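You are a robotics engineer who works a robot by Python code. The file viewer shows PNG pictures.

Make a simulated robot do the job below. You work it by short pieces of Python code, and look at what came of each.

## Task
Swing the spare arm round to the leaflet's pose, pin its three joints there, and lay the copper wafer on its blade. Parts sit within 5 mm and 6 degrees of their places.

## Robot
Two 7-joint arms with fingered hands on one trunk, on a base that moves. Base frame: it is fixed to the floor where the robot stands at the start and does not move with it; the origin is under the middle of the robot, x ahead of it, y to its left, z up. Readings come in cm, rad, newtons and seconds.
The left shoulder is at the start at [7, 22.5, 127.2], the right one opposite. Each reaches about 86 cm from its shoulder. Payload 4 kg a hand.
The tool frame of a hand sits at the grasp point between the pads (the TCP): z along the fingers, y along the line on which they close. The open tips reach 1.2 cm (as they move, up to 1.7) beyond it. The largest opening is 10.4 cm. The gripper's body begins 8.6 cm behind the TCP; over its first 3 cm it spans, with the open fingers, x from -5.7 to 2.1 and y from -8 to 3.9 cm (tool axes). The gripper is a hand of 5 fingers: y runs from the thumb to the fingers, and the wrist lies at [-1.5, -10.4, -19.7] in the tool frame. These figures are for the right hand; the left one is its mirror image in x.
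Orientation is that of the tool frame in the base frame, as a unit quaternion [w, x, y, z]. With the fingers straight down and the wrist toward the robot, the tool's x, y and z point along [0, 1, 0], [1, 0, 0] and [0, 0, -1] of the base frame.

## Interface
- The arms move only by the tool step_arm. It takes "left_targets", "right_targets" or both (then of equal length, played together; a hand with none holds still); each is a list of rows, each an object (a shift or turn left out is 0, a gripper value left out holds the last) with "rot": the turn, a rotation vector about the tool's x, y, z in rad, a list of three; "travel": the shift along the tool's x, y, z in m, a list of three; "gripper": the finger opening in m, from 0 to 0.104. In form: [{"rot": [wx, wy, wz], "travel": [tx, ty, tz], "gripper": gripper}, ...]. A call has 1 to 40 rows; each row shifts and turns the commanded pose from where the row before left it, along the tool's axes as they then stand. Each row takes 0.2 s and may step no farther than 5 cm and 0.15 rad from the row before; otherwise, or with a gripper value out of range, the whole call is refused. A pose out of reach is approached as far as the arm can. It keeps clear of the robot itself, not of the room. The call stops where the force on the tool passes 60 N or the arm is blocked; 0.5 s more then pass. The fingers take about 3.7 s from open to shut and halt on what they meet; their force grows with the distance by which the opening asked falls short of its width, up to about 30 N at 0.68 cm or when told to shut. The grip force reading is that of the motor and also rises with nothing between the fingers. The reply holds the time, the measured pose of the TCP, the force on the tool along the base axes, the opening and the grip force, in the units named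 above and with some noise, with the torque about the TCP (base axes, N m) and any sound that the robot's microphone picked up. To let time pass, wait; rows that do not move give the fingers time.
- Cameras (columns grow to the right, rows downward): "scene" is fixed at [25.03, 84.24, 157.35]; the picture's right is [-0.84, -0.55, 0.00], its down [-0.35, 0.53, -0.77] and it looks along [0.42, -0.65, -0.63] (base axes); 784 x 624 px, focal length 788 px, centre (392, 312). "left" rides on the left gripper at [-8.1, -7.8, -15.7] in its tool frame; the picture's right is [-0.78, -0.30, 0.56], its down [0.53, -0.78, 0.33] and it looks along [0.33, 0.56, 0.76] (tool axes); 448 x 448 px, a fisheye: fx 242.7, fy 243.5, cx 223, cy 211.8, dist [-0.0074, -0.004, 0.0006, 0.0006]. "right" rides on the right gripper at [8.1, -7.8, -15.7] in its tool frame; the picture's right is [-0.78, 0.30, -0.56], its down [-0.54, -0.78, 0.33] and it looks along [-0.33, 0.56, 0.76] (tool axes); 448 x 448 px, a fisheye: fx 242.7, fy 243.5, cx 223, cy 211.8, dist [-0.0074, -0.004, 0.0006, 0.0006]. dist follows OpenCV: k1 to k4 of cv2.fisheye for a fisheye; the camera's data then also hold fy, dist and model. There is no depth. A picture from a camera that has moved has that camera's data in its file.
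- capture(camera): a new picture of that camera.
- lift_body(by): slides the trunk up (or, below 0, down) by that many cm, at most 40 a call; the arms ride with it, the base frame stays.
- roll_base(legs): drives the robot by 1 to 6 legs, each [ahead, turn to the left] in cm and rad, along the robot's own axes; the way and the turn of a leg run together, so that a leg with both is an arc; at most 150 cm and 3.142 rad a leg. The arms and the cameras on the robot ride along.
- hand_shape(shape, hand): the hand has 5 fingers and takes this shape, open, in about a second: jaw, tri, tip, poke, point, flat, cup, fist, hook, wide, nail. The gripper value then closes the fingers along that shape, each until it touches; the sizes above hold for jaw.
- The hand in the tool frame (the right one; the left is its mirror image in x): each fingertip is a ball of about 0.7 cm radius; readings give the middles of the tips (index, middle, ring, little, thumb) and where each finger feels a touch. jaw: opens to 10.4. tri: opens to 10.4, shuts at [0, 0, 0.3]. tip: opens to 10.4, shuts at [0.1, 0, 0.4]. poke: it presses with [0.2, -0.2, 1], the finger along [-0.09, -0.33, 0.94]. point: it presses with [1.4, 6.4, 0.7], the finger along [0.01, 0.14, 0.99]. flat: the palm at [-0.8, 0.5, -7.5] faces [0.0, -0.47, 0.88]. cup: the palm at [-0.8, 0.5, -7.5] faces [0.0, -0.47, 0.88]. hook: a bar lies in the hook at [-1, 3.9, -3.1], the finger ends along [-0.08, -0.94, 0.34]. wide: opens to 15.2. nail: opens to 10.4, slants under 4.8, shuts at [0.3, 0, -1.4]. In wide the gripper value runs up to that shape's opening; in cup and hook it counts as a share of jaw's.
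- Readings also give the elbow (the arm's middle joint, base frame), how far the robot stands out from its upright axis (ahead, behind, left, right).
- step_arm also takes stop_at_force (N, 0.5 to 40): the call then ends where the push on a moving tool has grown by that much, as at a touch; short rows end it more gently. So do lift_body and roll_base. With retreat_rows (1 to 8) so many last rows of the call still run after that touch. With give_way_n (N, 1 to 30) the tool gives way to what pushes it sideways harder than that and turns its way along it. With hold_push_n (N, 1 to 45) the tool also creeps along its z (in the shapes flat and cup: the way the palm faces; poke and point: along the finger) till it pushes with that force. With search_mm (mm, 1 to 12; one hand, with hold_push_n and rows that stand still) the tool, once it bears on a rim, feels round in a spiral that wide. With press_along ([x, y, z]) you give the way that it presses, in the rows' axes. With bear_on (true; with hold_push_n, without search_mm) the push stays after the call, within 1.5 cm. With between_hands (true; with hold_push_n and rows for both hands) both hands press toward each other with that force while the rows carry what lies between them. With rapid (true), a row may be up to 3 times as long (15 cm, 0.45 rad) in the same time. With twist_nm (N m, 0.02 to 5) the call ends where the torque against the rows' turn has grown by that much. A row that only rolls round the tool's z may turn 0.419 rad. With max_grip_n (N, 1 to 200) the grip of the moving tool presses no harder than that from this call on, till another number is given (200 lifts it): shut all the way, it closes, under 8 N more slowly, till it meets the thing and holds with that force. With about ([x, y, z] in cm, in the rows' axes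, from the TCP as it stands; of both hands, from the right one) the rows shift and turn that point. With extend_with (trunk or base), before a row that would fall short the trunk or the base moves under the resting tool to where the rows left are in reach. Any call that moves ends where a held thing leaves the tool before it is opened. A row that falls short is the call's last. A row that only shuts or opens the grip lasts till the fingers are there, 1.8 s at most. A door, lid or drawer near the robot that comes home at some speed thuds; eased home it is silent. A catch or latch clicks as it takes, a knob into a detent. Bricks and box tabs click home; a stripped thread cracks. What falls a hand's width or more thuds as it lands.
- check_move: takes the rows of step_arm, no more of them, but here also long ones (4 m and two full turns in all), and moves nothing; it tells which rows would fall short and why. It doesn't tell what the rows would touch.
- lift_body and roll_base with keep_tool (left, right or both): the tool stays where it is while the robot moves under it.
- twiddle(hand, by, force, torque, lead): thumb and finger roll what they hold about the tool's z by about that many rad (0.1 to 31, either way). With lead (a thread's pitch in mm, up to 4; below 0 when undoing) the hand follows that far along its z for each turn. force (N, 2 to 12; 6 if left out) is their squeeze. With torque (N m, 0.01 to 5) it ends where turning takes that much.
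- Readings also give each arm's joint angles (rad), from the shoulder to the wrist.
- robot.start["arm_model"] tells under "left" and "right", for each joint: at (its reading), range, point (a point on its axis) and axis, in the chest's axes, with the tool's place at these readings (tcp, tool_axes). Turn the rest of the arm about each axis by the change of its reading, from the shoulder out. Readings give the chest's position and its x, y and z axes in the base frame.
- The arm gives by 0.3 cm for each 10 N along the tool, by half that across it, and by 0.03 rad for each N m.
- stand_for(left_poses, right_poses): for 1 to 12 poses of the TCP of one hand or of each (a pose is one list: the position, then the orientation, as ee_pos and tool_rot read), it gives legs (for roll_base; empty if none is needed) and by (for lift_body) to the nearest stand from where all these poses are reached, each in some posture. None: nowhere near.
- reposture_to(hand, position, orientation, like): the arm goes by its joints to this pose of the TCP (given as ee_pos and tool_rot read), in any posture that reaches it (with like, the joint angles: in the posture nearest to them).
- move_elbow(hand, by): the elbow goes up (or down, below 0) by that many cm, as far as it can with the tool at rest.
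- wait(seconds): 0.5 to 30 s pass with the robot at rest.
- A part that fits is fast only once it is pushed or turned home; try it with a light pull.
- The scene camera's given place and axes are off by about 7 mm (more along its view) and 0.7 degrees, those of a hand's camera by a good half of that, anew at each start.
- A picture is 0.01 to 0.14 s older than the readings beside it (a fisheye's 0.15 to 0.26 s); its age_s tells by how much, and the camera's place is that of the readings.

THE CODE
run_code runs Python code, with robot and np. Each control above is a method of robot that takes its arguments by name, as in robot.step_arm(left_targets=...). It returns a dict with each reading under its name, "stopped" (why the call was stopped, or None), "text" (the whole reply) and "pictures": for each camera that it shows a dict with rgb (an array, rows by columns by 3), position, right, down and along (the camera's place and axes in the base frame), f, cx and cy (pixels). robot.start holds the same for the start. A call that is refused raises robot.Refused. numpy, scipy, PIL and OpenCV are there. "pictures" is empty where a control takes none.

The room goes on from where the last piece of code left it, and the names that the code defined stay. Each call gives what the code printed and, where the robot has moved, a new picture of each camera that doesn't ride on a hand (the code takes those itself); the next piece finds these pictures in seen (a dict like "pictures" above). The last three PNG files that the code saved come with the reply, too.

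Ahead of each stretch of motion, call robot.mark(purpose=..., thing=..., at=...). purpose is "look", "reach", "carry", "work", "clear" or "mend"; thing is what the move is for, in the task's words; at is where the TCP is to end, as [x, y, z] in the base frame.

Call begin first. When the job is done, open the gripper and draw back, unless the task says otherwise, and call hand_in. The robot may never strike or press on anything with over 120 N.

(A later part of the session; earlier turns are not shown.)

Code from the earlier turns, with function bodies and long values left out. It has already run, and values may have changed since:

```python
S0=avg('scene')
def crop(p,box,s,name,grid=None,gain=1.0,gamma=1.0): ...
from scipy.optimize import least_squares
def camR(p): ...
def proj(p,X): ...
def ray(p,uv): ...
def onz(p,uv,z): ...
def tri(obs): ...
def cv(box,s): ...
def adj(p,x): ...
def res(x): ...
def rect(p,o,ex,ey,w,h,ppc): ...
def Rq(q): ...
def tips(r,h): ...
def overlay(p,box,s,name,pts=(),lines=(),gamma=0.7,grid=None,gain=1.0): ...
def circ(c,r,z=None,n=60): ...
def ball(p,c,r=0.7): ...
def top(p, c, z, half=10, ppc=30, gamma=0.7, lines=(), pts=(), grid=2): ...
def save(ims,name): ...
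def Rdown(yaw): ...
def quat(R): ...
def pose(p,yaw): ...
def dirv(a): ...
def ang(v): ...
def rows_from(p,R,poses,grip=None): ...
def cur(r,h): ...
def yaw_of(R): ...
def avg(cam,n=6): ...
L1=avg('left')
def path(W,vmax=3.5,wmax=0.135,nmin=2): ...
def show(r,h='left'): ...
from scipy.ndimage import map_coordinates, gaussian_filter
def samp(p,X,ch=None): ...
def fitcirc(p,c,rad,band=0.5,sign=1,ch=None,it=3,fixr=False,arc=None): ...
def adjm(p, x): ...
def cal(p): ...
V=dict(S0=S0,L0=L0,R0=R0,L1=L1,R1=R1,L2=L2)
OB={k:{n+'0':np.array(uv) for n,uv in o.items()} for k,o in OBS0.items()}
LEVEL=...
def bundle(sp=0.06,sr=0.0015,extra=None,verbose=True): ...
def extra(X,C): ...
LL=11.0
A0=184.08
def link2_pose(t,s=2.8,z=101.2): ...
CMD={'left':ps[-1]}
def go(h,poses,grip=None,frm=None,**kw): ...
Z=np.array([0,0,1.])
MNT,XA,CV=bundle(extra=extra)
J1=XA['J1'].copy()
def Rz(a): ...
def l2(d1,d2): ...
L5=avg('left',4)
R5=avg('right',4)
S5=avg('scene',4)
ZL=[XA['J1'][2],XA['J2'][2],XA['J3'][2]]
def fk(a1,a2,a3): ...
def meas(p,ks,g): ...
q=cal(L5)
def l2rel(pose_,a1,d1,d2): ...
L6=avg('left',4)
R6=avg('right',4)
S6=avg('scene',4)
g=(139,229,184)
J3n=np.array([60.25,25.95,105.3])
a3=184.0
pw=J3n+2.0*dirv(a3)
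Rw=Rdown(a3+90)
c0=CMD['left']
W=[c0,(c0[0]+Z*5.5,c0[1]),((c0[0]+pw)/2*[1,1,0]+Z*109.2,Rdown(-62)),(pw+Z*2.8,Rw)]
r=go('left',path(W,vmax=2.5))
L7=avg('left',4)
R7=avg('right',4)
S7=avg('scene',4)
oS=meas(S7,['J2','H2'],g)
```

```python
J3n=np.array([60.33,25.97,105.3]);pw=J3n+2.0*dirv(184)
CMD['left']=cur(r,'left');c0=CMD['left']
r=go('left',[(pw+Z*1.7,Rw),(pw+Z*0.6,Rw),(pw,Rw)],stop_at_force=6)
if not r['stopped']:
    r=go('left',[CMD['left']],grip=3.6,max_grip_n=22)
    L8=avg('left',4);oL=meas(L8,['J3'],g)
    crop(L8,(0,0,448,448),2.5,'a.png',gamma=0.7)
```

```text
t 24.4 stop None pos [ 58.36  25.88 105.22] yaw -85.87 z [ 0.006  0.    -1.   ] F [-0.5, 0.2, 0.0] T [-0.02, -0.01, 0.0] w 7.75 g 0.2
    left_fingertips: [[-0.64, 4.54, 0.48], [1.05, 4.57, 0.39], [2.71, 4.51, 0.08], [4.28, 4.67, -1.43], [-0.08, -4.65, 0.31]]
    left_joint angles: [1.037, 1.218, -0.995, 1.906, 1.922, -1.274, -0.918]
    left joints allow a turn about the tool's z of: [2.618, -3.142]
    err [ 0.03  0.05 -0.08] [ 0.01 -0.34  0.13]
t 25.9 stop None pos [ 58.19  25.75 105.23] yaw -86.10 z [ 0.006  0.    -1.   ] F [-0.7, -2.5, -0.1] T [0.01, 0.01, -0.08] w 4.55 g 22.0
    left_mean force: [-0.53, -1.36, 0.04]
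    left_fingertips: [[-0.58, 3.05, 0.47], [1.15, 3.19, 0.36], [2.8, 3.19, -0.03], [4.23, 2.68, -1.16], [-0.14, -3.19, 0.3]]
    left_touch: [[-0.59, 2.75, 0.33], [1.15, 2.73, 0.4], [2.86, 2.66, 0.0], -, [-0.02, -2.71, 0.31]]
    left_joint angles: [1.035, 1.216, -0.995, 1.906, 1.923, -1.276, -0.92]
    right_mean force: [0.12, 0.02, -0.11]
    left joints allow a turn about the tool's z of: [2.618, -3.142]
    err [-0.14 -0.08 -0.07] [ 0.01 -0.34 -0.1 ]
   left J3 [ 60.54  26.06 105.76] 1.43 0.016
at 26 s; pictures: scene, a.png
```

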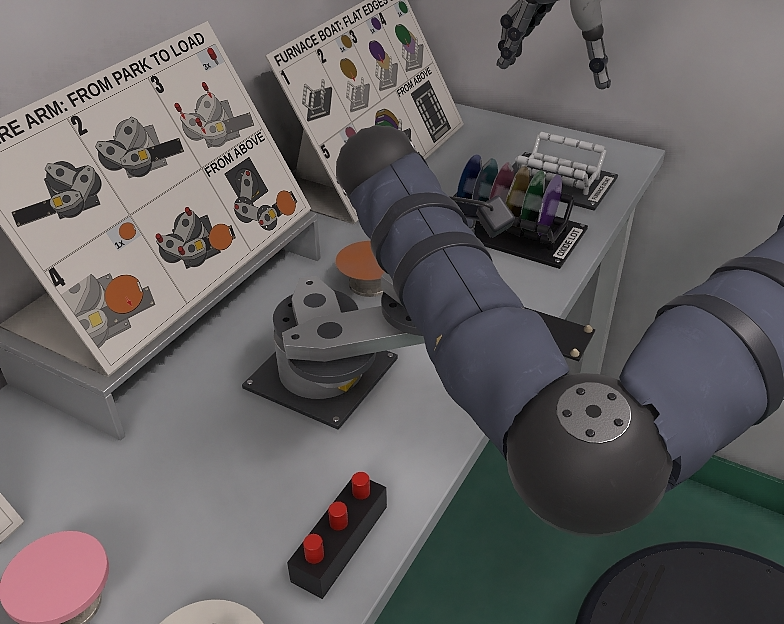

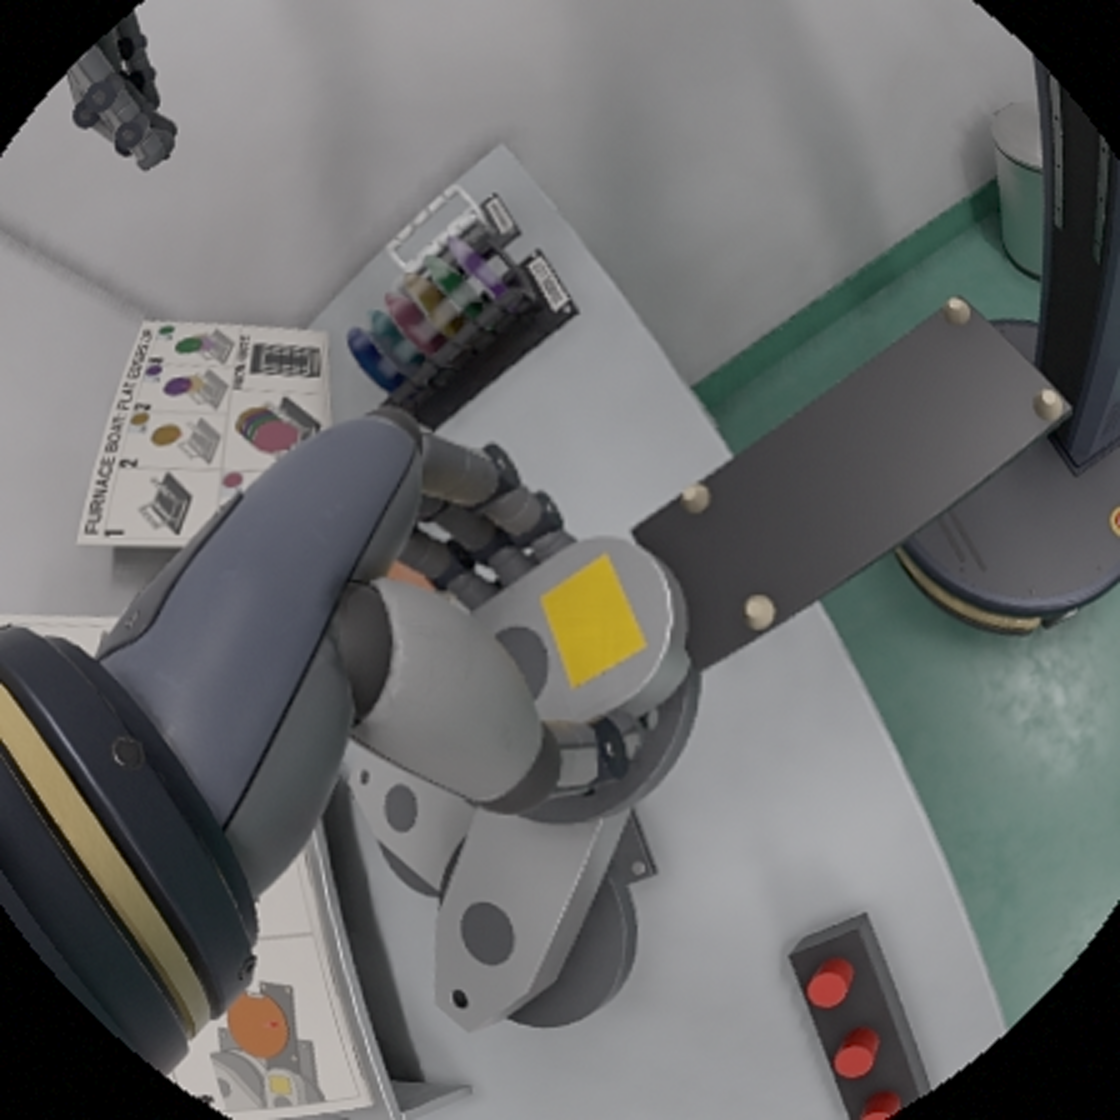

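```python
c0=(np.array([58.28,25.8,105.24]),cur(r,'left')[1]);CMD['left']=c0
jc=np.array([60.35,25.95,0])
def wr(c0,d,jc,sh=np.zeros(3)): return jc+Rz(d)@(c0[0]-jc)+sh,Rz(d)@c0[1]
robot.mark(purpose='work',thing='spare arm',at=[float(v) for v in wr(c0,90,jc)[0]])
ds=[2.5,7.5]+list(np.linspace(7.5,80,11)[1:])+[85,87.5]
pp=[wr(c0,d,jc) for d in ds]
print(robot.check_move(left_targets=rows_from(*CMD['left'],pp))['text'][:30])
r=go('left',pp,stop_at_force=15)
L9=avg('left',4);R9=avg('right',4);S9=avg('scene',4)
crop(L9,(0,0,448,448),2.5,'a.png',gamma=0.7);crop(R9,(0,60,220,300),5,'b.png',gamma=0.6);crop(S9,(230,180,540,440),4,'c.png',gamma=0.7);
```

```text
every row is in reach
left fin
t 29.1 stop None pos [ 60.38  23.83 105.32] yaw 1.30 z [ 0.003  0.006 -1.   ] F [-0.2, 0.1, -0.7] T [0.0, 0.01, 0.03] w 4.4 g 22.2
    left_fingertips: [[-0.58, 3.05, 0.47], [1.11, 3.1, 0.4], [2.8, 3.19, -0.03], [4.23, 2.68, -1.16], [0.14, -3.22, 0.24]]
    left_touch: [[-0.62, 2.61, 0.45], [1.2, 2.68, 0.4], [2.76, 2.74, -0.05], -, [0.19, -2.79, 0.28]]
    left_joint angles: [1.045, 1.143, -1.066, 2.328, 0.843, -1.452, 1.131]
    left joints allow a turn about the tool's z of: [4.014, -1.745]
    err [-0.03 -0.05  0.08] [-0.02 -0.15 -0.1 ]
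at 29 s; pictures: scene, a.png, b.png, c.png
```

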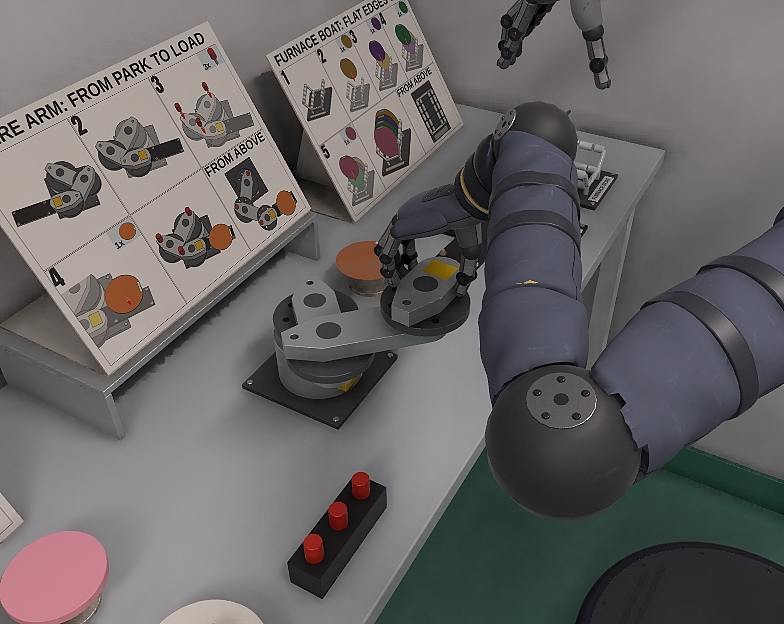

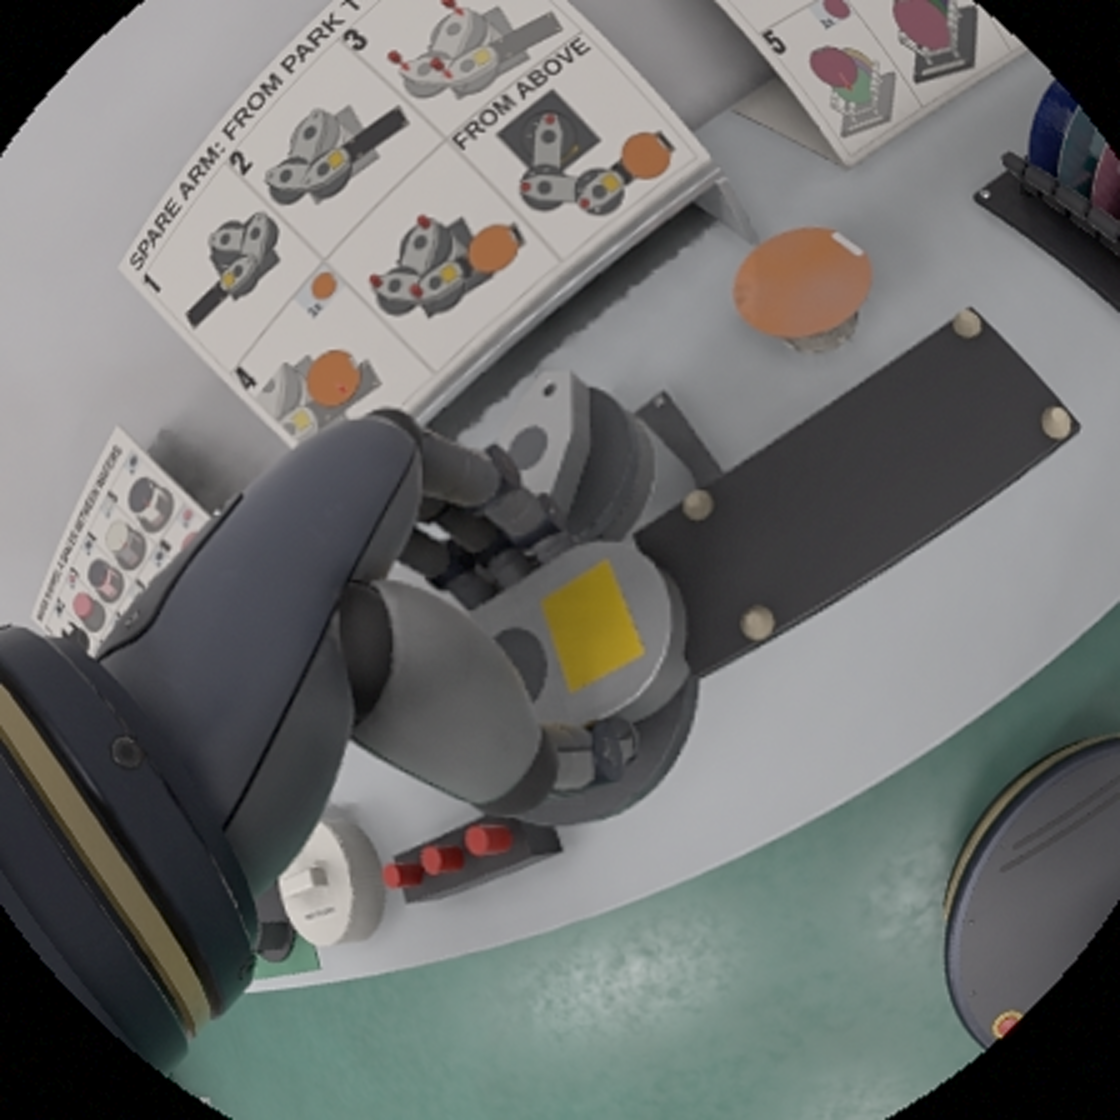

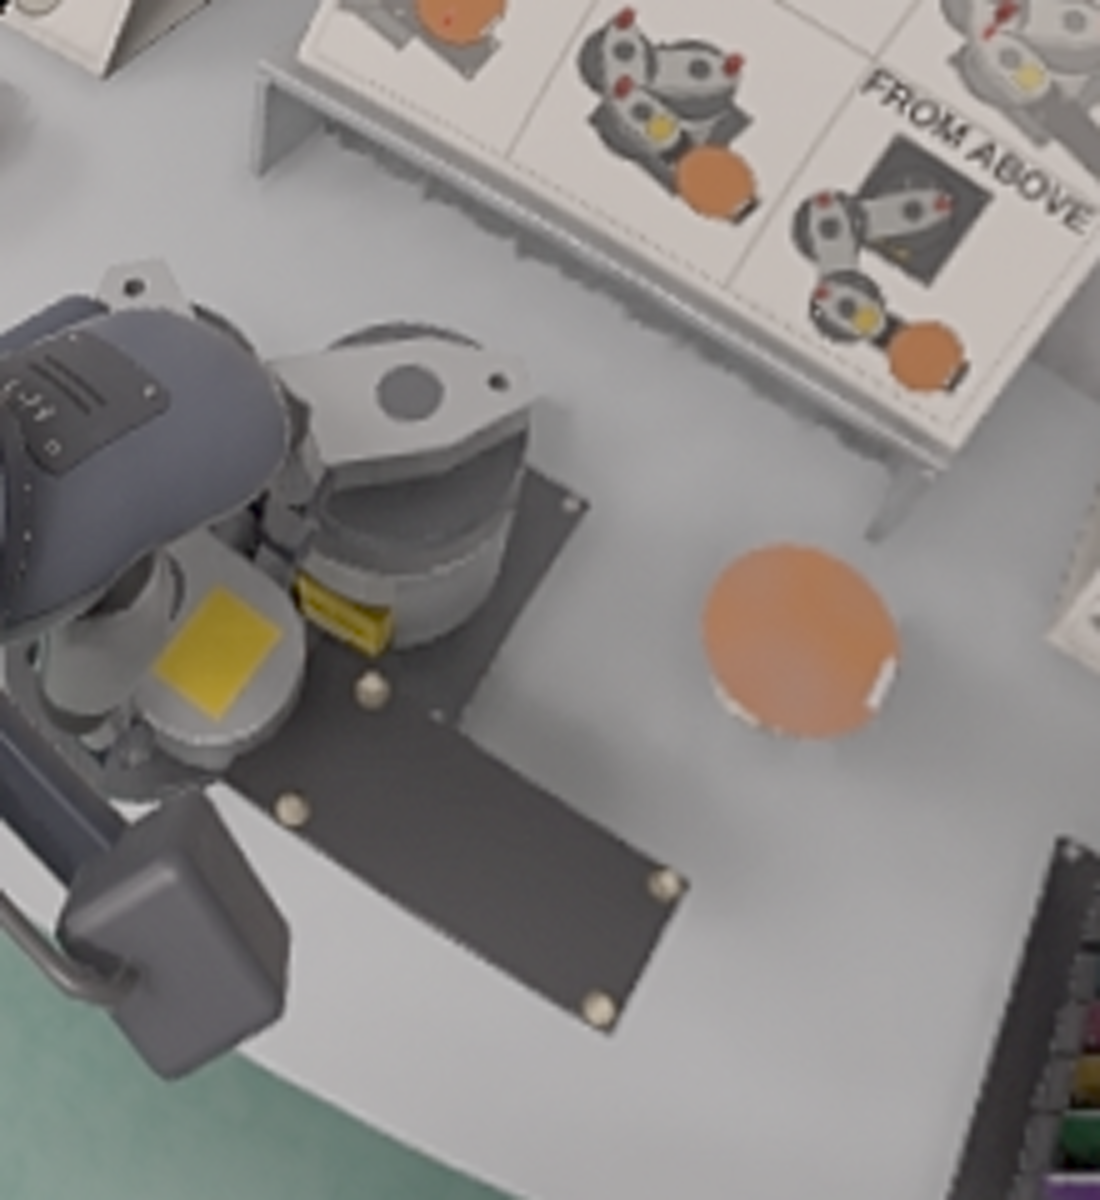

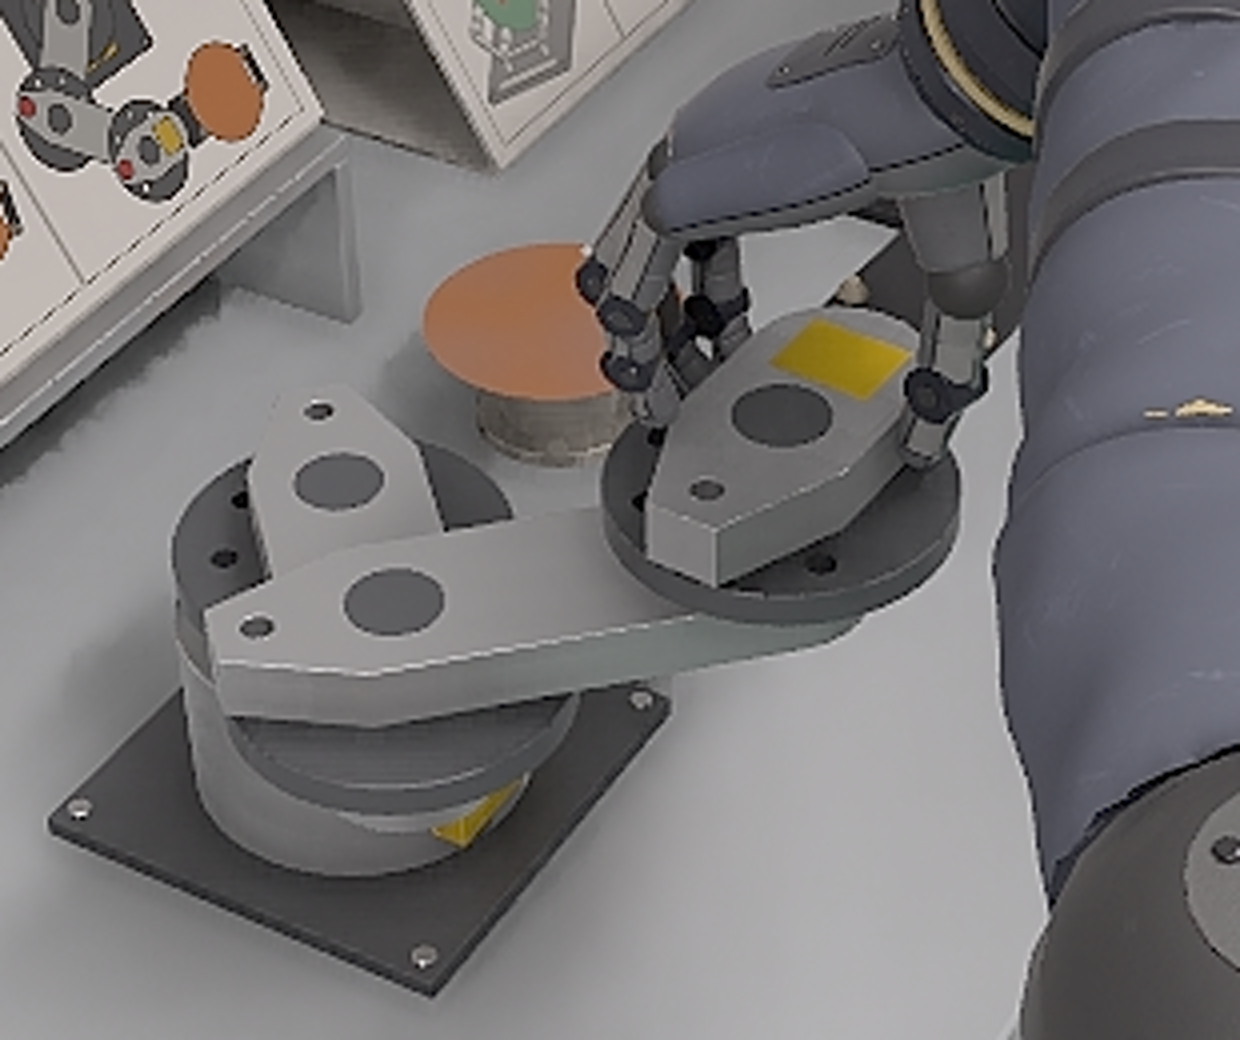

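```python
def fitline(p,A,B,band=0.5,sign=0,ch=None,n=40):
    A=np.array(A,float);B=np.array(B,float);d=(B-A)/np.linalg.norm(B-A);nn=np.array([-d[1],d[0],0])
    t=np.linspace(0,np.linalg.norm(B-A),n);rr=np.linspace(-band,band,61)
    v=samp(p,A+t[:,None,None]*d+rr[None,:,None]*nn,ch);g=np.gradient(gaussian_filter(v,(0,1.5)),axis=1)
    g=np.abs(g) if sign==0 else sign*g
    gm=g.max(1);w=np.clip(g-0.5*gm[:,None],0,None)+1e-9;e=(w*rr).sum(1)/w.sum(1)
    s=least_squares(lambda x:x[0]+x[1]*t-e,[np.median(e),0],loss='cauchy',f_scale=0.03)
    return A+nn*s.x[0],B+nn*(s.x[0]+s.x[1]*t[-1]),(ang(d)+np.degrees(np.arctan(s.x[1])))%360,np.median(np.abs(s.fun))
def blade(p,j3,a3,z=104.55):
    q=cal(p);o=np.r_[j3[:2],z];out=[]
    for sd in (1,-1):
        A,B,a_,e=fitline(q,o+dirv(a3)*9+sd*2.55*dirv(a3+90),o+dirv(a3)*16.5+sd*2.55*dirv(a3+90),0.7)
        out.append((A,B));print('   ',p['cam'],'edge',A.round(2),B.round(2),round(a_,2),round(e,3))
    m=(out[0][1]+out[1][1])/2;print('     mid',m.round(2),round(ang(m-o)%360,2))
g=(139,229,271)
o0=meas(S0,['J1','H1','J2','H2','J3','H3'],(229,139,94));blade(S0,o0['J3'],94)
oS=meas(S9,['J1','H1','J2','H2','J3','H3'],g)
blade(L9,oS['J3'],271);blade(R9,oS['J3'],271)
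q=cal(S9)
for nm,j,z,as_ in (('d1','J1',95.25,(4,49)),('d3','J3',103.6,(139,))):
    for a_ in as_:
        c_,rr,e=fitcirc(q,np.r_[oS[j][:2],z]+3.8*dirv(a_),.44,.35);d=c_-oS[j];print(nm,c_.round(2),round(rr,2),round(ang(d),2),round(np.hypot(d[0],d[1]),2))
o=np.r_[J1[:2],85.3]
print(fitline(q,o+7.5*dirv(94)+6*dirv(4),o+7.5*dirv(94)-6*dirv(4)))
print(fitline(q,o+7.5*dirv(184)+6*dirv(94),o+7.5*dirv(184)-6*dirv(94)))
```

```text
scene J1 [75.94 26.97 97.4 ] 1.41 0.016
   scene H1 [78.38 29.88 97.4 ] 0.43 0.021
   scene J2 [ 68.71  18.67 101.59] 1.41 0.022
   scene H2 [ 71.53  16.23 101.59] 0.44 0.015
   scene J3 [ 60.43  25.9  105.76] 1.41 0.014
   scene H3 [ 60.65  22.16 105.76] 0.45 0.017
      J1 J2 11.0 228.93
      J2 J3 11.0 138.89
      H1 J1 3.8 230.09
      H2 J2 3.73 139.08
      H3 J3 3.75 93.46
    scene edge [ 57.09  34.69 104.55] [ 56.57  42.17 104.55] 94.0 0.004
    scene edge [ 62.39  35.06 104.55] [ 61.88  42.54 104.55] 93.86 0.012
     mid [ 59.23  42.36 104.55] 94.18
   scene J1 [75.94 26.97 97.4 ] 1.41 0.018
   scene H1 [78.7  24.48 97.4 ] 0.44 0.016
   scene J2 [ 67.8   34.43 101.59] 1.4 0.016
   scene H2 [ 70.29  37.31 101.59] 0.45 0.016
   scene J3 [ 60.49  26.18 105.76] 1.41 0.015
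   scene H3 [ 60.41  30.05 105.76] 0.44 0.01
      J1 J2 11.04 137.48
      J2 J3 11.03 228.45
      H1 J1 3.72 137.84
      H2 J2 3.8 229.19
      H3 J3 3.87 271.08
    left edge [ 62.82  17.22 104.55] [ 62.88   9.72 104.55] 270.51 0.005
    left edge [ 57.53  17.13 104.55] [ 57.6    9.63 104.55] 270.49 0.004
     mid [ 60.24   9.67 104.55] 269.14
    right edge [ 62.97  17.22 104.55] [ 62.95   9.72 104.55] 269.83 0.017
    right edge [ 57.71  17.13 104.55] [ 57.7    9.63 104.55] 269.96 0.009
     mid [ 60.33   9.68 104.55] 269.45
d1 [79.79 27.35 95.25] 0.32 5.64 3.87
d1 [78.36 29.91 95.25] 0.42 50.46 3.81
d3 [ 57.63  28.78 103.6 ] 0.43 137.7 3.86
(array([81.3946422 , 34.99227261, 85.3       ]), array([69.42139243, 34.19067722, 85.3       ]), np.float64(183.8301713564861), np.float64(0.008176002203775644))
(array([67.93521552, 32.42977589, 85.3       ]), array([68.77695473, 20.45933325, 85.3       ]), np.float64(274.0223114651999), np.float64(0.00947899454724839))
at 29 s; pictures: none, as the robot has not moved
```

```python
A0=183.93
c0=CMD['left'];jc=np.array([60.35,25.95,0])
pp=[wr(c0,3.5*t,jc,np.array([-0.07,-0.30,0])*t) for t in (0.4,0.8,1)]
r=go('left',pp,stop_at_force=15)
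def state():
    global Lc,Rc,Sc,oS
    Lc=avg('left',4);Rc=avg('right',4);Sc=avg('scene',6)
    oS=meas(Sc,['J1','H1','J2','H2','J3','H3'],(139,229,274))
    blade(Lc,oS['J3'],274);blade(Rc,oS['J3'],274)
state()
```

```text
t 30.2 stop None pos [ 60.39  23.76 105.13] yaw 5.03 z [ 0.003  0.006 -1.   ] F [0.9, 1.6, 0.0] T [-0.02, 0.02, -0.08] w 4.45 g 21.6
    left_fingertips: [[-0.58, 3.05, 0.47], [1.02, 3.2, 0.41], [2.66, 3.29, 0.07], [4.23, 2.68, -1.16], [0.24, -3.17, 0.33]]
    left_touch: [[-0.61, 2.64, 0.35], [1.09, 2.72, 0.38], [2.73, 2.77, -0.04], -, [0.19, -2.7, 0.33]]
    left_joint angles: [1.051, 1.11, -1.07, 2.33, 0.813, -1.515, 1.201]
    left joints allow a turn about the tool's z of: [4.189, -1.745]
    err [-0.08  0.18 -0.11] [-0.01 -0.17  0.13]
   scene J1 [75.94 26.97 97.4 ] 1.41 0.019
   scene H1 [78.71 24.49 97.4 ] 0.44 0.015
   scene J2 [ 67.75  34.38 101.59] 1.41 0.017
   scene H2 [ 70.18  37.32 101.59] 0.44 0.012
   scene J3 [ 60.56  26.02 105.76] 1.41 0.018
   scene H3 [ 60.3   29.93 105.76] 0.45 0.016
      J1 J2 11.05 137.88
      J2 J3 11.02 229.3
      H1 J1 3.71 138.14
      H2 J2 3.82 230.32
      H3 J3 3.91 273.83
    left edge [ 63.21  17.19 104.55] [ 63.58   9.69 104.55] 272.9 0.006
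    left edge [ 58.09  16.83 104.55] [ 58.51   9.34 104.55] 273.17 0.02
     mid [ 61.05   9.52 104.55] 271.68
    right edge [ 63.44  17.2  104.55] [ 63.83   9.71 104.55] 272.96 0.014
    right edge [ 58.2   16.84 104.55] [ 58.58   9.34 104.55] 272.85 0.013
     mid [ 61.2    9.53 104.55] 272.23
at 30 s; pictures: scene
```

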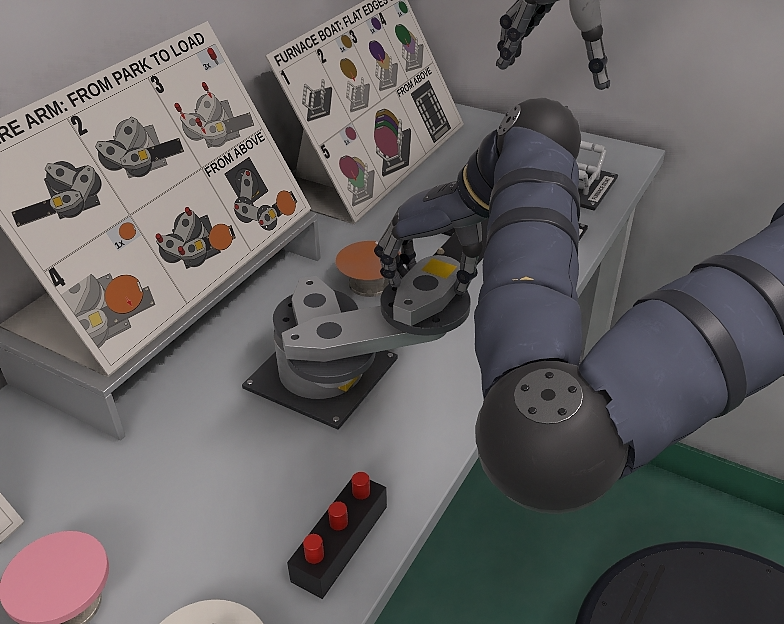

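```python
c0=CMD['left']
pp=[wr(c0,1.0*t,jc,np.array([-0.15,-0.12,0.05])*t) for t in (0.6,1)]
r=go('left',pp,stop_at_force=15)
state()
```

```text
t 31.1 stop None pos [ 60.41  23.59 105.23] yaw 5.84 z [ 0.004  0.004 -1.   ] F [2.9, 2.6, -0.1] T [0.02, -0.03, -0.13] w 4.41 g 22.1
    left_fingertips: [[-0.58, 3.05, 0.47], [1.02, 3.2, 0.41], [2.66, 3.29, 0.07], [4.23, 2.68, -1.16], [0.07, -3.2, 0.33]]
    left_touch: [[-0.65, 2.77, 0.37], [1.05, 2.72, 0.44], [2.74, 2.8, 0.07], -, [0.02, -2.61, 0.31]]
    left_joint angles: [1.051, 1.103, -1.072, 2.332, 0.806, -1.532, 1.216]
    left joints allow a turn about the tool's z of: [4.189, -1.745]
    err [ 0.05  0.12 -0.06] [-0.09 -0.25 -0.06]
   scene J1 [75.94 26.97 97.4 ] 1.41 0.017
   scene H1 [78.72 24.5  97.4 ] 0.44 0.014
   scene J2 [ 67.68  34.3  101.59] 1.41 0.017
   scene H2 [ 70.09  37.27 101.59] 0.44 0.011
   scene J3 [ 60.57  25.89 105.76] 1.41 0.015
   scene H3 [ 60.2   29.75 105.76] 0.44 0.014
      J1 J2 11.05 138.4
      J2 J3 11.02 229.79
      H1 J1 3.72 138.39
      H2 J2 3.82 230.91
      H3 J3 3.88 275.36
    left edge [ 63.62  17.08 104.55] [ 64.28   9.61 104.55] 275.06 0.006
    left edge [ 58.33  16.71 104.55] [ 58.99   9.24 104.55] 275.02 0.003
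     mid [ 61.63   9.42 104.55] 273.7
    right edge [ 63.74  17.09 104.55] [ 64.36   9.61 104.55] 274.72 0.022
    right edge [ 58.49  16.72 104.55] [ 59.12   9.25 104.55] 274.81 0.013
     mid [ 61.74   9.43 104.55] 274.07
at 31 s; pictures: scene
```

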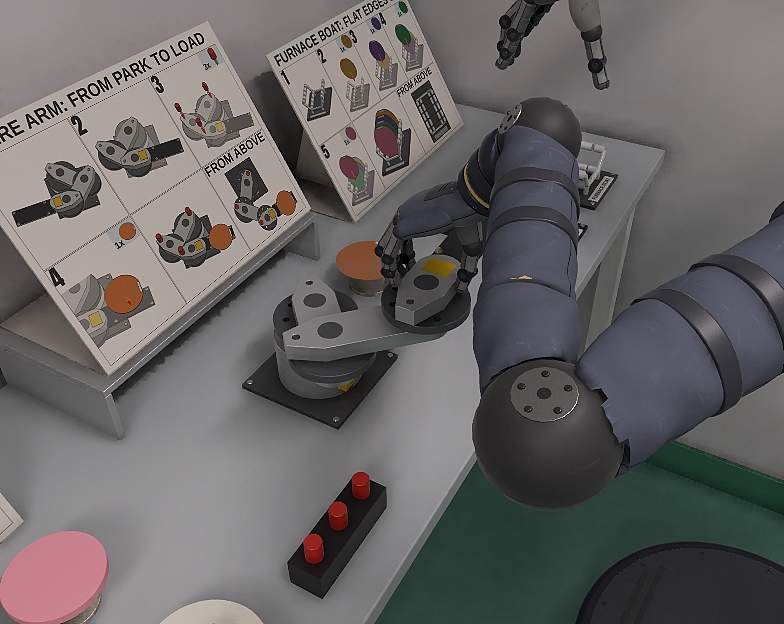

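```python
c0=CMD['left']
pp=[wr(c0,-0.6*t,jc,np.array([-0.16,0,0.0])*t) for t in (0.6,1)]
r=go('left',pp,stop_at_force=15)
state()
```

```text
t 31.7 stop None pos [ 60.33  23.63 105.26] yaw 5.35 z [ 0.007  0.007 -1.   ] F [3.7, 2.0, 0.0] T [0.01, 0.0, -0.08] w 4.41 g 22.4
    left_fingertips: [[-0.58, 3.05, 0.47], [1.02, 3.2, 0.41], [2.66, 3.29, 0.07], [4.23, 2.68, -1.16], [0.03, -3.09, 0.29]]
    left_touch: [[-0.59, 2.74, 0.39], [1.16, 2.67, 0.42], [2.66, 2.81, 0.07], -, [0.05, -2.62, 0.35]]
    left_joint angles: [1.049, 1.11, -1.07, 2.339, 0.808, -1.525, 1.211]
    left joints allow a turn about the tool's z of: [4.189, -1.92]
    err [ 0.16  0.16 -0.03] [ 0.08 -0.41  0.05]
   scene J1 [75.94 26.97 97.4 ] 1.41 0.016
   scene H1 [78.74 24.51 97.4 ] 0.44 0.014
   scene J2 [ 67.66  34.27 101.59] 1.4 0.018
   scene H2 [ 70.09  37.19 101.59] 0.46 0.017
   scene J3 [ 60.46  25.91 105.76] 1.41 0.019
   scene H3 [ 60.08  29.81 105.76] 0.44 0.012
      J1 J2 11.04 138.63
      J2 J3 11.03 229.28
      H1 J1 3.72 138.64
      H2 J2 3.81 230.16
      H3 J3 3.91 275.62
    left edge [ 63.46  17.1  104.55] [ 64.06   9.62 104.55] 274.6 0.003
    left edge [ 58.16  16.73 104.55] [ 58.76   9.25 104.55] 274.61 0.003
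     mid [ 61.41   9.44 104.55] 273.3
    right edge [ 63.77  17.12 104.55] [ 64.43   9.65 104.55] 275.03 0.018
    right edge [ 58.52  16.75 104.55] [ 59.2    9.28 104.55] 275.25 0.014
     mid [ 61.82   9.46 104.55] 274.71
at 32 s; pictures: scene
```

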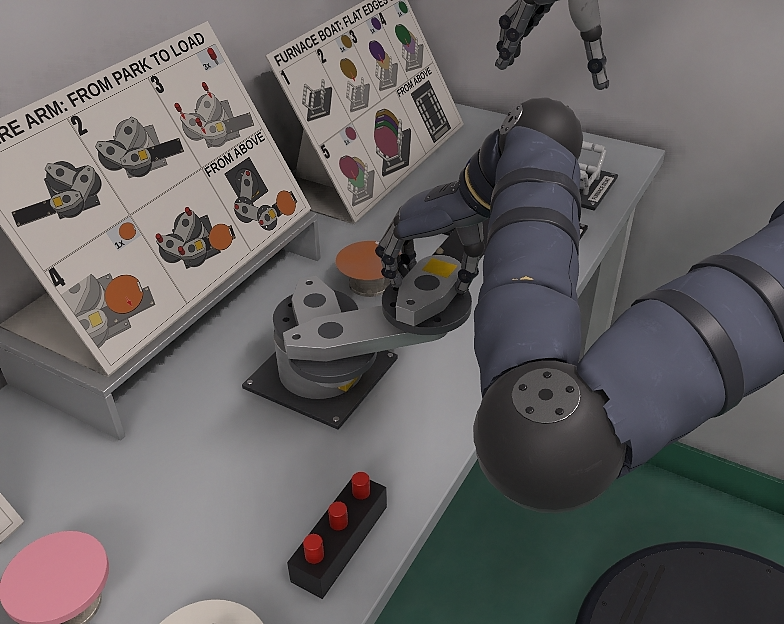

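```python
f=cv((0,0),2.5)
print('canister knob',tri([(cal(L1),np.array(f(537,658))),(cal(L9),np.array(f(302,877)))]))
print(onz(cal(S0),[(210,600)],90))
robot.mark(purpose='clear',thing='spare arm',at=[60.3,23.6,110.5])
r=go('left',[CMD['left']],grip=7.4)
c0=CMD['left']
P1=XA['P1'].copy()
robot.mark(purpose='reach',thing='pin',at=[float(v) for v in P1])
W=[c0,(c0[0]+Z*4.5,c0[1]),(np.array([59.2,33,111.0]),Rdown(4)),(np.array([58.2,42.6,107.]),Rdown(4))]
r=go('left',path(W,vmax=3.2))
r=robot.hand_shape(shape='tri',hand='left');show(r)
L10=avg('left',4);R10=avg('right',4);S10=avg('scene',6)
crop(L10,(0,0,448,448),2.5,'a.png',gamma=0.7);crop(R10,(0,60,220,300),5,'b.png',gamma=0.6);
```

```text
canister knob (array([58.80257307, 61.7141233 , 91.69543742]), [array([-0.4, -0.4]), array([0.5, 0.5])])
[[62.24789165 61.24243112 90.        ]]
t 33.7 stop None pos [ 60.35  23.51 105.29] yaw 5.43 z [ 0.004  0.007 -1.   ] F [0.2, -0.2, 0.7] T [0.03, -0.03, 0.03] w 7.64 g 0.0
    left_mean force: [0.94, 0.74, 0.21]
    left_fingertips: [[-0.61, 4.55, 0.37], [1.11, 4.44, 0.38], [2.69, 4.52, 0.1], [4.25, 4.24, -1.16], [-0.06, -4.59, 0.36]]
    left_joint angles: [1.047, 1.112, -1.07, 2.335, 0.81, -1.52, 1.208]
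    right_mean force: [0.13, 0.07, -0.1]
    left joints allow a turn about the tool's z of: [4.189, -1.745]
    err [0.18 0.04 0.  ] [ 0.07 -0.24  0.13]
t 36.2 stop None pos [ 58.02  42.77 107.  ] yaw 4.21 z [-0.001  0.001 -1.   ] F [-0.7, -0.9, -0.9] T [-0.03, 0.0, -0.02] w 7.62 g 0.1
    left_fingertips: [[-0.61, 4.55, 0.37], [1.11, 4.44, 0.38], [2.69, 4.52, 0.1], [4.25, 4.24, -1.16], [-0.06, -4.59, 0.36]]
    left_joint angles: [0.934, 1.719, -1.009, 2.155, 1.211, -0.929, 0.684]
    left joints allow a turn about the tool's z of: [3.491, -1.222]
    err [-0.18  0.17  0.  ] [0.08 0.08 0.21]
t 37.1 stop None pos [ 58.02  42.76 107.  ] yaw 4.21 z [-0.001  0.001 -1.   ] F [-0.3, 0.5, -0.5] T [-0.01, 0.03, 0.01] w 9.81 g 0.1
    left_fingertips: [[-0.86, 5.7, 0.34], [0.87, 5.92, 0.4], [2.51, -0.69, -5.22], [3.65, -0.91, -5.66], [0.0, -5.88, 0.16]]
    left_joint angles: [0.934, 1.719, -1.009, 2.155, 1.21, -0.93, 0.688]
at 37 s; pictures: scene, a.png, b.png
```

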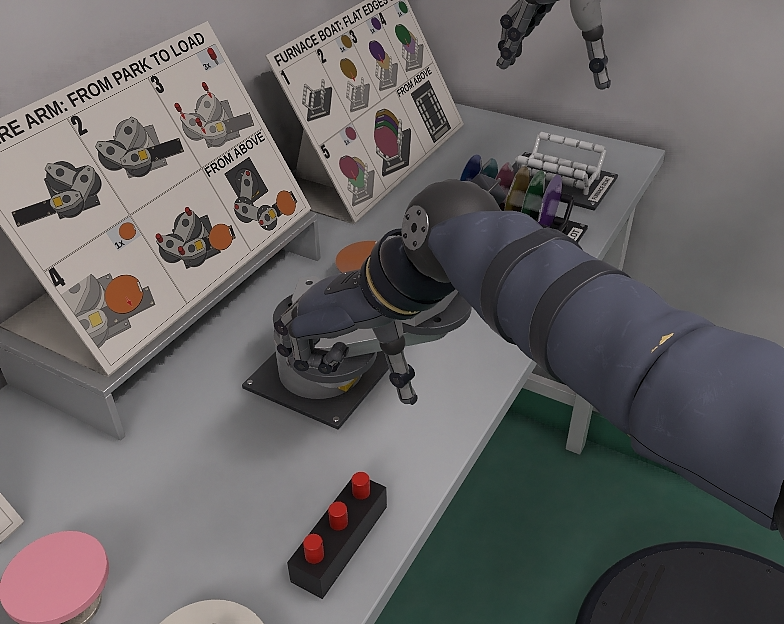

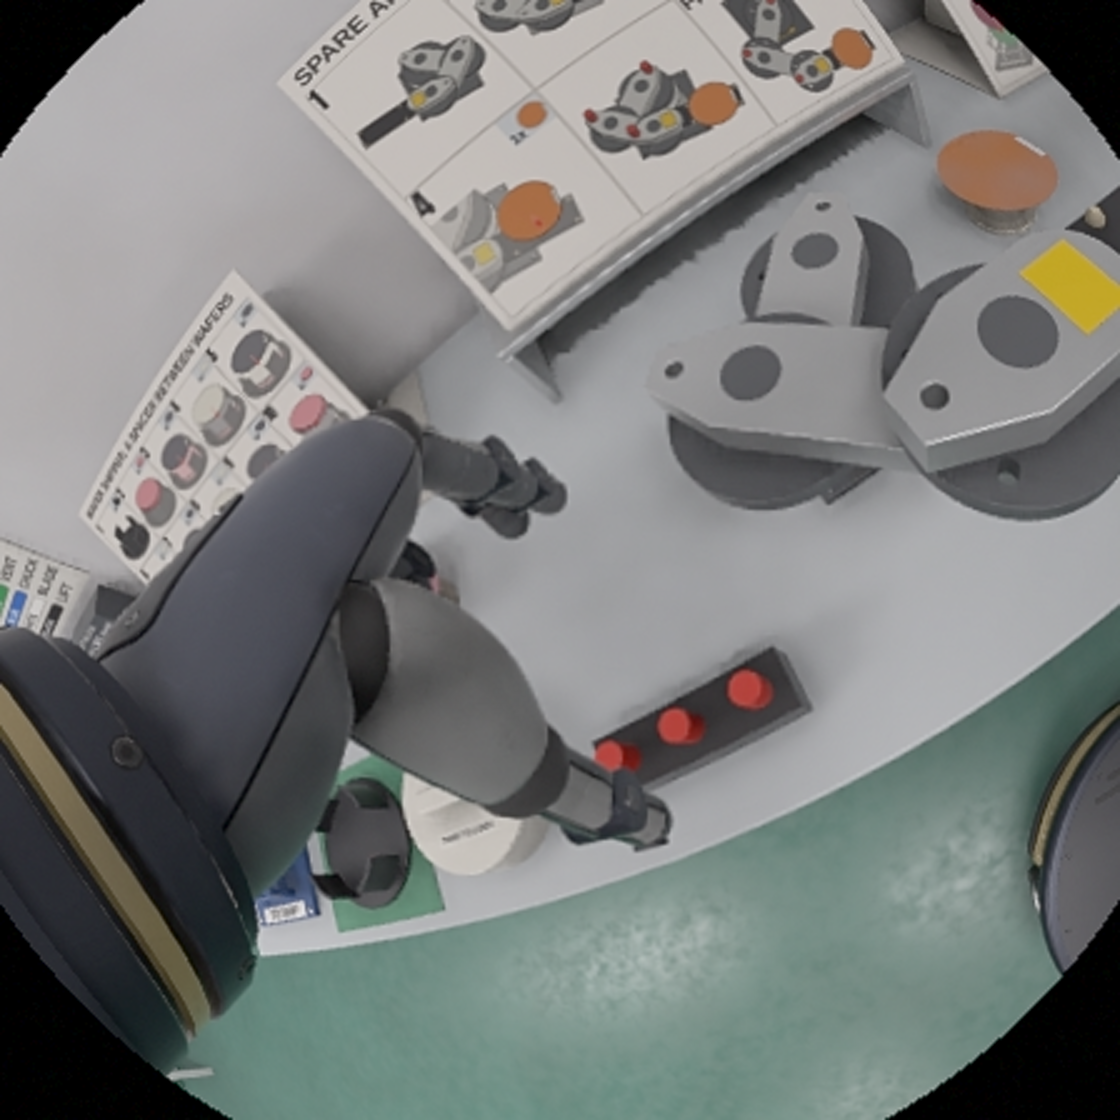

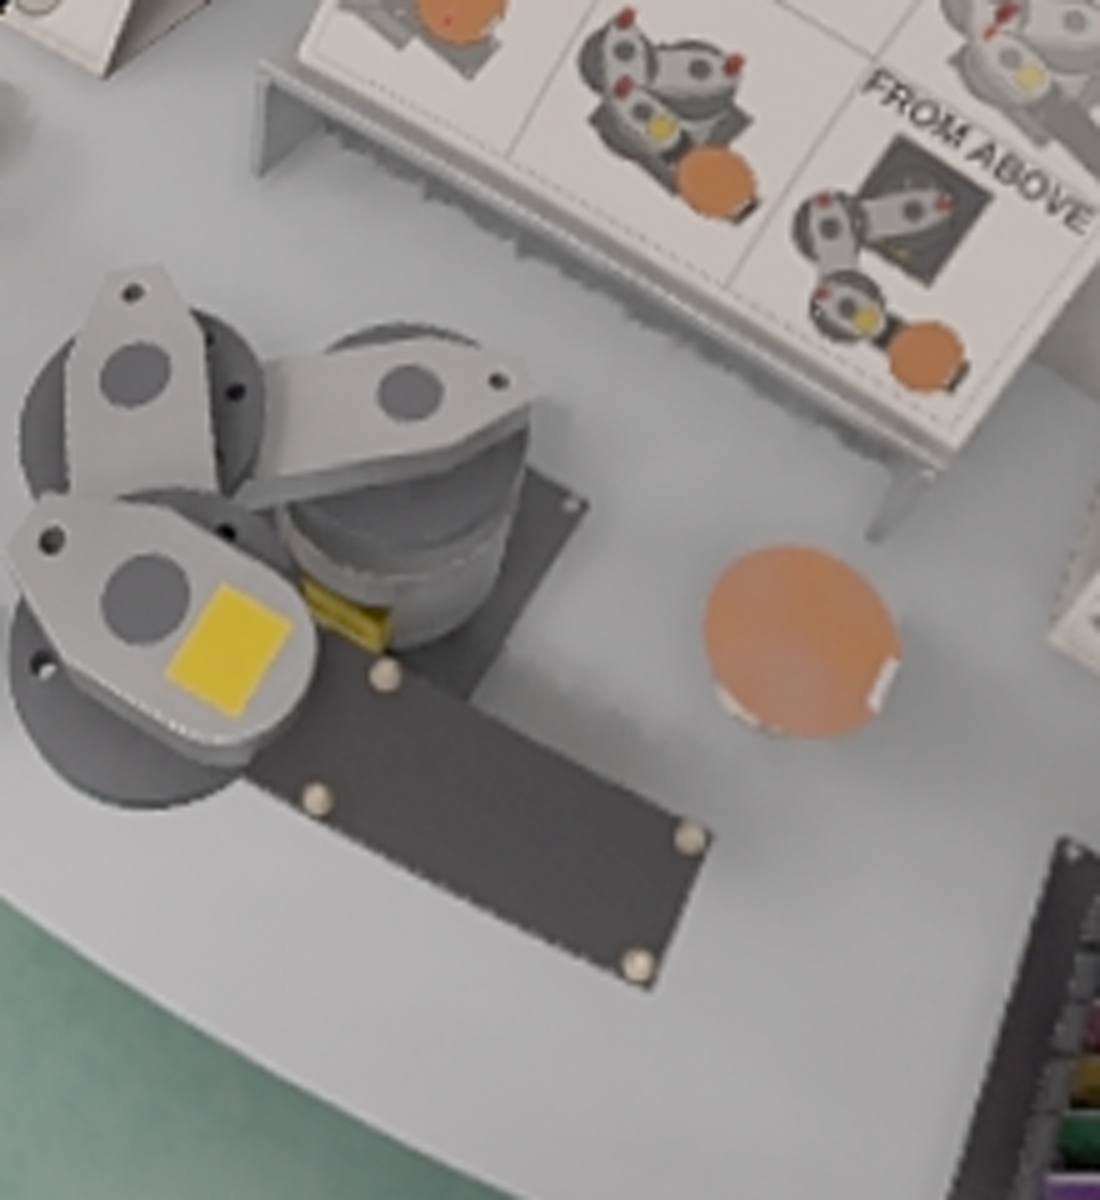

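```python
g=(138.6,229.3,274.8)
V['L10']=L10;V['R10']=R10;V['L5']=L5;V['L7']=L7;V['L9']=L9
oL=meas(L10,['J1','H1','J2','H2','J3','H3'],g);oR=meas(R10,['J1','H1','J2','H2','J3','H3'],g);blade(R10,oR['J3'],274.8)
for k in oL:
    kk=k if k=='J1' else k+'f'
    OB.setdefault(kk,{})['L10']=proj(cal(L10),oL[k])[0];OB[kk]['R10']=proj(cal(R10),oR[k])[0]
    if k!='J1': XA[kk]=oS[k].copy()
    if k in('H1','J2','H2','J3'): OB[kk]['S0']=proj(cal(S0),oS[k])[0]
LEVEL[0]+=['H1f'];LEVEL[1]+=['J2f','H2f'];LEVEL[2]+=['J3f','H3f']
for n in ('S0','L10','L5','L7'):
    q=cal(V[n])
    for k in ('P1','P2','P3'):
        if k=='P3' and n!='S0': continue
        c_,rr,e=fitcirc(q,XA[k],0.93,0.4,sign=-1,ch=[1,0,0] if n!='S0' else [1,-0.4,-0.4]);print(n,k,c_.round(2),round(rr,2),round(e,3))
        if n!='S0': OB[k][n]=proj(q,c_)[0]
for k in ('P1','P2','P3'):
    for n in ('L0','R0','L1'): OB[k].pop(n,None)
OB['P3']['L1']=np.array(cv((140,0),5)(569,1226))
f=cv((0,0),2.5)
OB['SC4']['S0']=np.array(cv((230,180),4)(0,0));del OB['SC4']['S0']
OB['SC2']['S0']=np.array(cv((230,180),4)(641,699))
OB['SC4']['L9']=np.array(f(660,400))
for n,d in dict(L10=dict(g3=(537,88),g4=(642,217),g6=(508,331),g5=(911,67),g2=(776,125)),L9=dict(g1=(447,141),g2=(563,262),g3=(326,258),g4=(435,371),g5=(714,158)),L5=dict(g5=(470,245),g7=(160,128),g1=(232,337),g2=(385,395),g3=(153,499)),L7=dict(g6=(399,1094),g4=(341,928))).items():
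    for k,u in d.items(): OB[k][n]=np.array(f(*u))
MNT,XA,CV=bundle(sp=0.08,sr=0.002,extra=extra)
```

```text
left J1 [75.88 26.95 97.4 ] 1.41 0.017
   left H1 [78.7  24.47 97.4 ] 0.43 0.025
   left J2 [ 67.52  34.23 101.59] 1.4 0.016
   left H2 [ 69.98  37.11 101.59] 0.45 0.011
   left J3 [ 60.22  25.86 105.76] 1.41 0.009
   left H3 [ 59.81  29.69 105.76] 0.46 0.011
      J1 J2 11.08 138.95
      J2 J3 11.1 228.88
      H1 J1 3.76 138.71
      H2 J2 3.79 229.65
      H3 J3 3.85 276.11
   right J1 [75.79 27.08 97.4 ] 1.39 0.022
   right H1 [78.6  24.53 97.4 ] 0.4 0.016
   right J2 [ 67.45  34.34 101.59] 1.4 0.022
   right H2 [ 69.92  37.19 101.59] 0.41 0.016
   right J3 [ 60.19  26.02 105.76] 1.4 0.011
   right H3 [ 59.79  29.79 105.76] 0.44 0.014
      J1 J2 11.06 138.96
      J2 J3 11.04 228.87
      H1 J1 3.79 137.75
      H2 J2 3.76 229.17
      H3 J3 3.79 276.06
    right edge [ 63.67  17.28 104.55] [ 64.39   9.82 104.55] 275.47 0.017
    right edge [ 58.42  16.84 104.55] [ 59.13   9.38 104.55] 275.49 0.011
     mid [ 61.76   9.6  104.55] 275.45
S0 P1 [58.35 42.33 90.83] 0.94 0.019
S0 P2 [58.04 46.82 90.83] 0.95 0.021
S0 P3 [57.72 51.34 90.83] 0.96 0.018
L10 P1 [58.19 42.38 90.83] 0.95 0.016
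L10 P2 [57.87 46.92 90.83] 0.95 0.012
L5 P1 [58.14 42.6  90.83] 0.95 0.011
L5 P2 [57.81 47.14 90.83] 0.95 0.011
L7 P1 [58.29 42.4  90.83] 0.94 0.011
L7 P2 [58.   46.9  90.83] 0.95 0.014
cost 116.98355104832041 326
scene [-0.212  0.14  -0.507  0.002 -0.015  0.004]
left [-0.234  0.299  0.775  0.001 -0.001  0.002]
right [ 0.114 -0.355  0.023  0.001 -0.001  0.006]
S0 [ 0.  0. -0.  0. -0.  0.]
L0 [ 0.012  0.02   0.033  0.001 -0.    -0.   ]
R0 [ 0.091 -0.021 -0.033 -0.     0.001 -0.002]
L1 [-0.171 -0.018  0.057  0.    -0.     0.   ]
R1 [-0.178  0.047  0.082  0.002 -0.001  0.002]
L2 [ 0.058 -0.044 -0.079 -0.     0.001 -0.001]
L3 [-0.043  0.058  0.042  0.    -0.001  0.   ]
L10 [ 0.065  0.038 -0.054 -0.002  0.001  0.   ]
R10 [ 0.11  -0.018 -0.036 -0.001 -0.    -0.001]
L5 [ 0.065 -0.104 -0.06  -0.001  0.    -0.002]
L7 [-0.007  0.004  0.025 -0.    -0.001  0.001]
L9 [-0.003  0.031  0.025  0.001 -0.001  0.001]
J1 [75.84 26.95 97.36] [0.05 0.07 0.26]
H1 [78.29 29.83 97.35] [0.06 0.08 0.26]
J2 [ 68.61  18.65 101.54] [0.05 0.06 0.25]
H2 [ 71.43  16.19 101.54] [0.07 0.07 0.25]
J3 [ 60.33  25.88 105.75] [0.05 0.05 0.25]
H3 [ 60.57  22.11 105.72] [0.05 0.05 0.25]
B1 [ 61.59  44.29 104.63] [0.09 0.08 0.27]
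B2 [ 56.49  43.93 104.54] [0.08 0.07 0.26]
C1 [ 61.15  43.63 104.79] [0.08 0.07 0.25]
C2 [ 57.03  43.35 104.79] [0.08 0.07 0.25]
C3 [ 61.89  33.41 104.79] [0.06 0.06 0.25]
C4 [ 57.73  33.13 104.79] [0.06 0.06 0.25]
SC1 [68.66 33.18 85.9 ] [0.06 0.07 0.26]
SC2 [69.56 19.84 85.91] [0.07 0.08 0.26]
PC1 [68.01 33.74 85.27] [0.12 0.12 0.3 ]
P1 [58.25 42.27 90.9 ] [0.07 0.06 0.26]
P2 [57.94 46.76 90.9 ] [0.07 0.06 0.26]
P3 [57.64 51.24 90.9 ] [0.09 0.07 0.26]
TAG [81.93  2.81 89.6 ] [0.41 0.17 0.46]
SC3 [82.01 34.13 85.9 ] [0.07 0.09 0.26]
SC4 [82.91 20.69 85.91] [0.1  0.1  0.26]
H1f [78.65 24.46 97.35] [0.07 0.08 0.26]
J2f [ 67.57  34.19 101.54] [0.05 0.06 0.25]
H2f [ 70.03  37.07 101.53] [0.06 0.07 0.25]
J3f [ 60.32  25.9  105.75] [0.05 0.05 0.25]
H3f [ 59.91  29.69 105.74] [0.05 0.05 0.25]
at 37 s; pictures: none, as the robot has not moved
```

```python
R4_=Rdown(4)
P1=XA['P1'].copy();pg=np.r_[P1[:2],90.3]
robot.mark(purpose='reach',thing='pin',at=[float(v) for v in pg])
CMD['left']=cur(r,'left')
pp=path([CMD['left'],(pg+Z*2.6,R4_)],vmax=1.7)
r=go('left',pp,grip=3.8)
L11=avg('left',4);S11=avg('scene',6)
T=tips(r,'left');q=cal(L11)
overlay(q,(130,150,330,350),5,'a.png',T,[circ(P1,0.95)])
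print(fitcirc(q,P1,0.93,0.4,sign=-1,ch=[1,0,0]))
q=cal(S11);overlay(q,(260,340,460,560),5,'b.png',T,[ball(q,t) for t in T]+[circ(P1,.95)]);
```

```text
t 39.6 stop None pos [58.37 42.08 92.98] yaw 3.65 z [-0.001 -0.001 -1.   ] F [0.3, -0.3, -0.5] T [-0.01, -0.02, 0.0] w 3.67 g 0.1
    left_fingertips: [[-0.9, 2.6, 0.37], [0.92, 2.57, 0.37], [2.52, -0.7, -5.55], [3.6, -0.77, -6.21], [0.01, -2.67, 0.29]]
    left_joint angles: [0.724, 1.567, -1.222, 2.049, 0.74, -0.668, 0.981]
    left joints allow a turn about the tool's z of: [0.175, -2.269]
    err [ 0.12 -0.19  0.08] [-0.08  0.08 -0.35]
(array([57.96494712, 42.09450702, 90.89541525]), np.float64(0.9381904467488886), np.float64(0.019076469491502768))
at 40 s; pictures: scene, a.png, b.png
```

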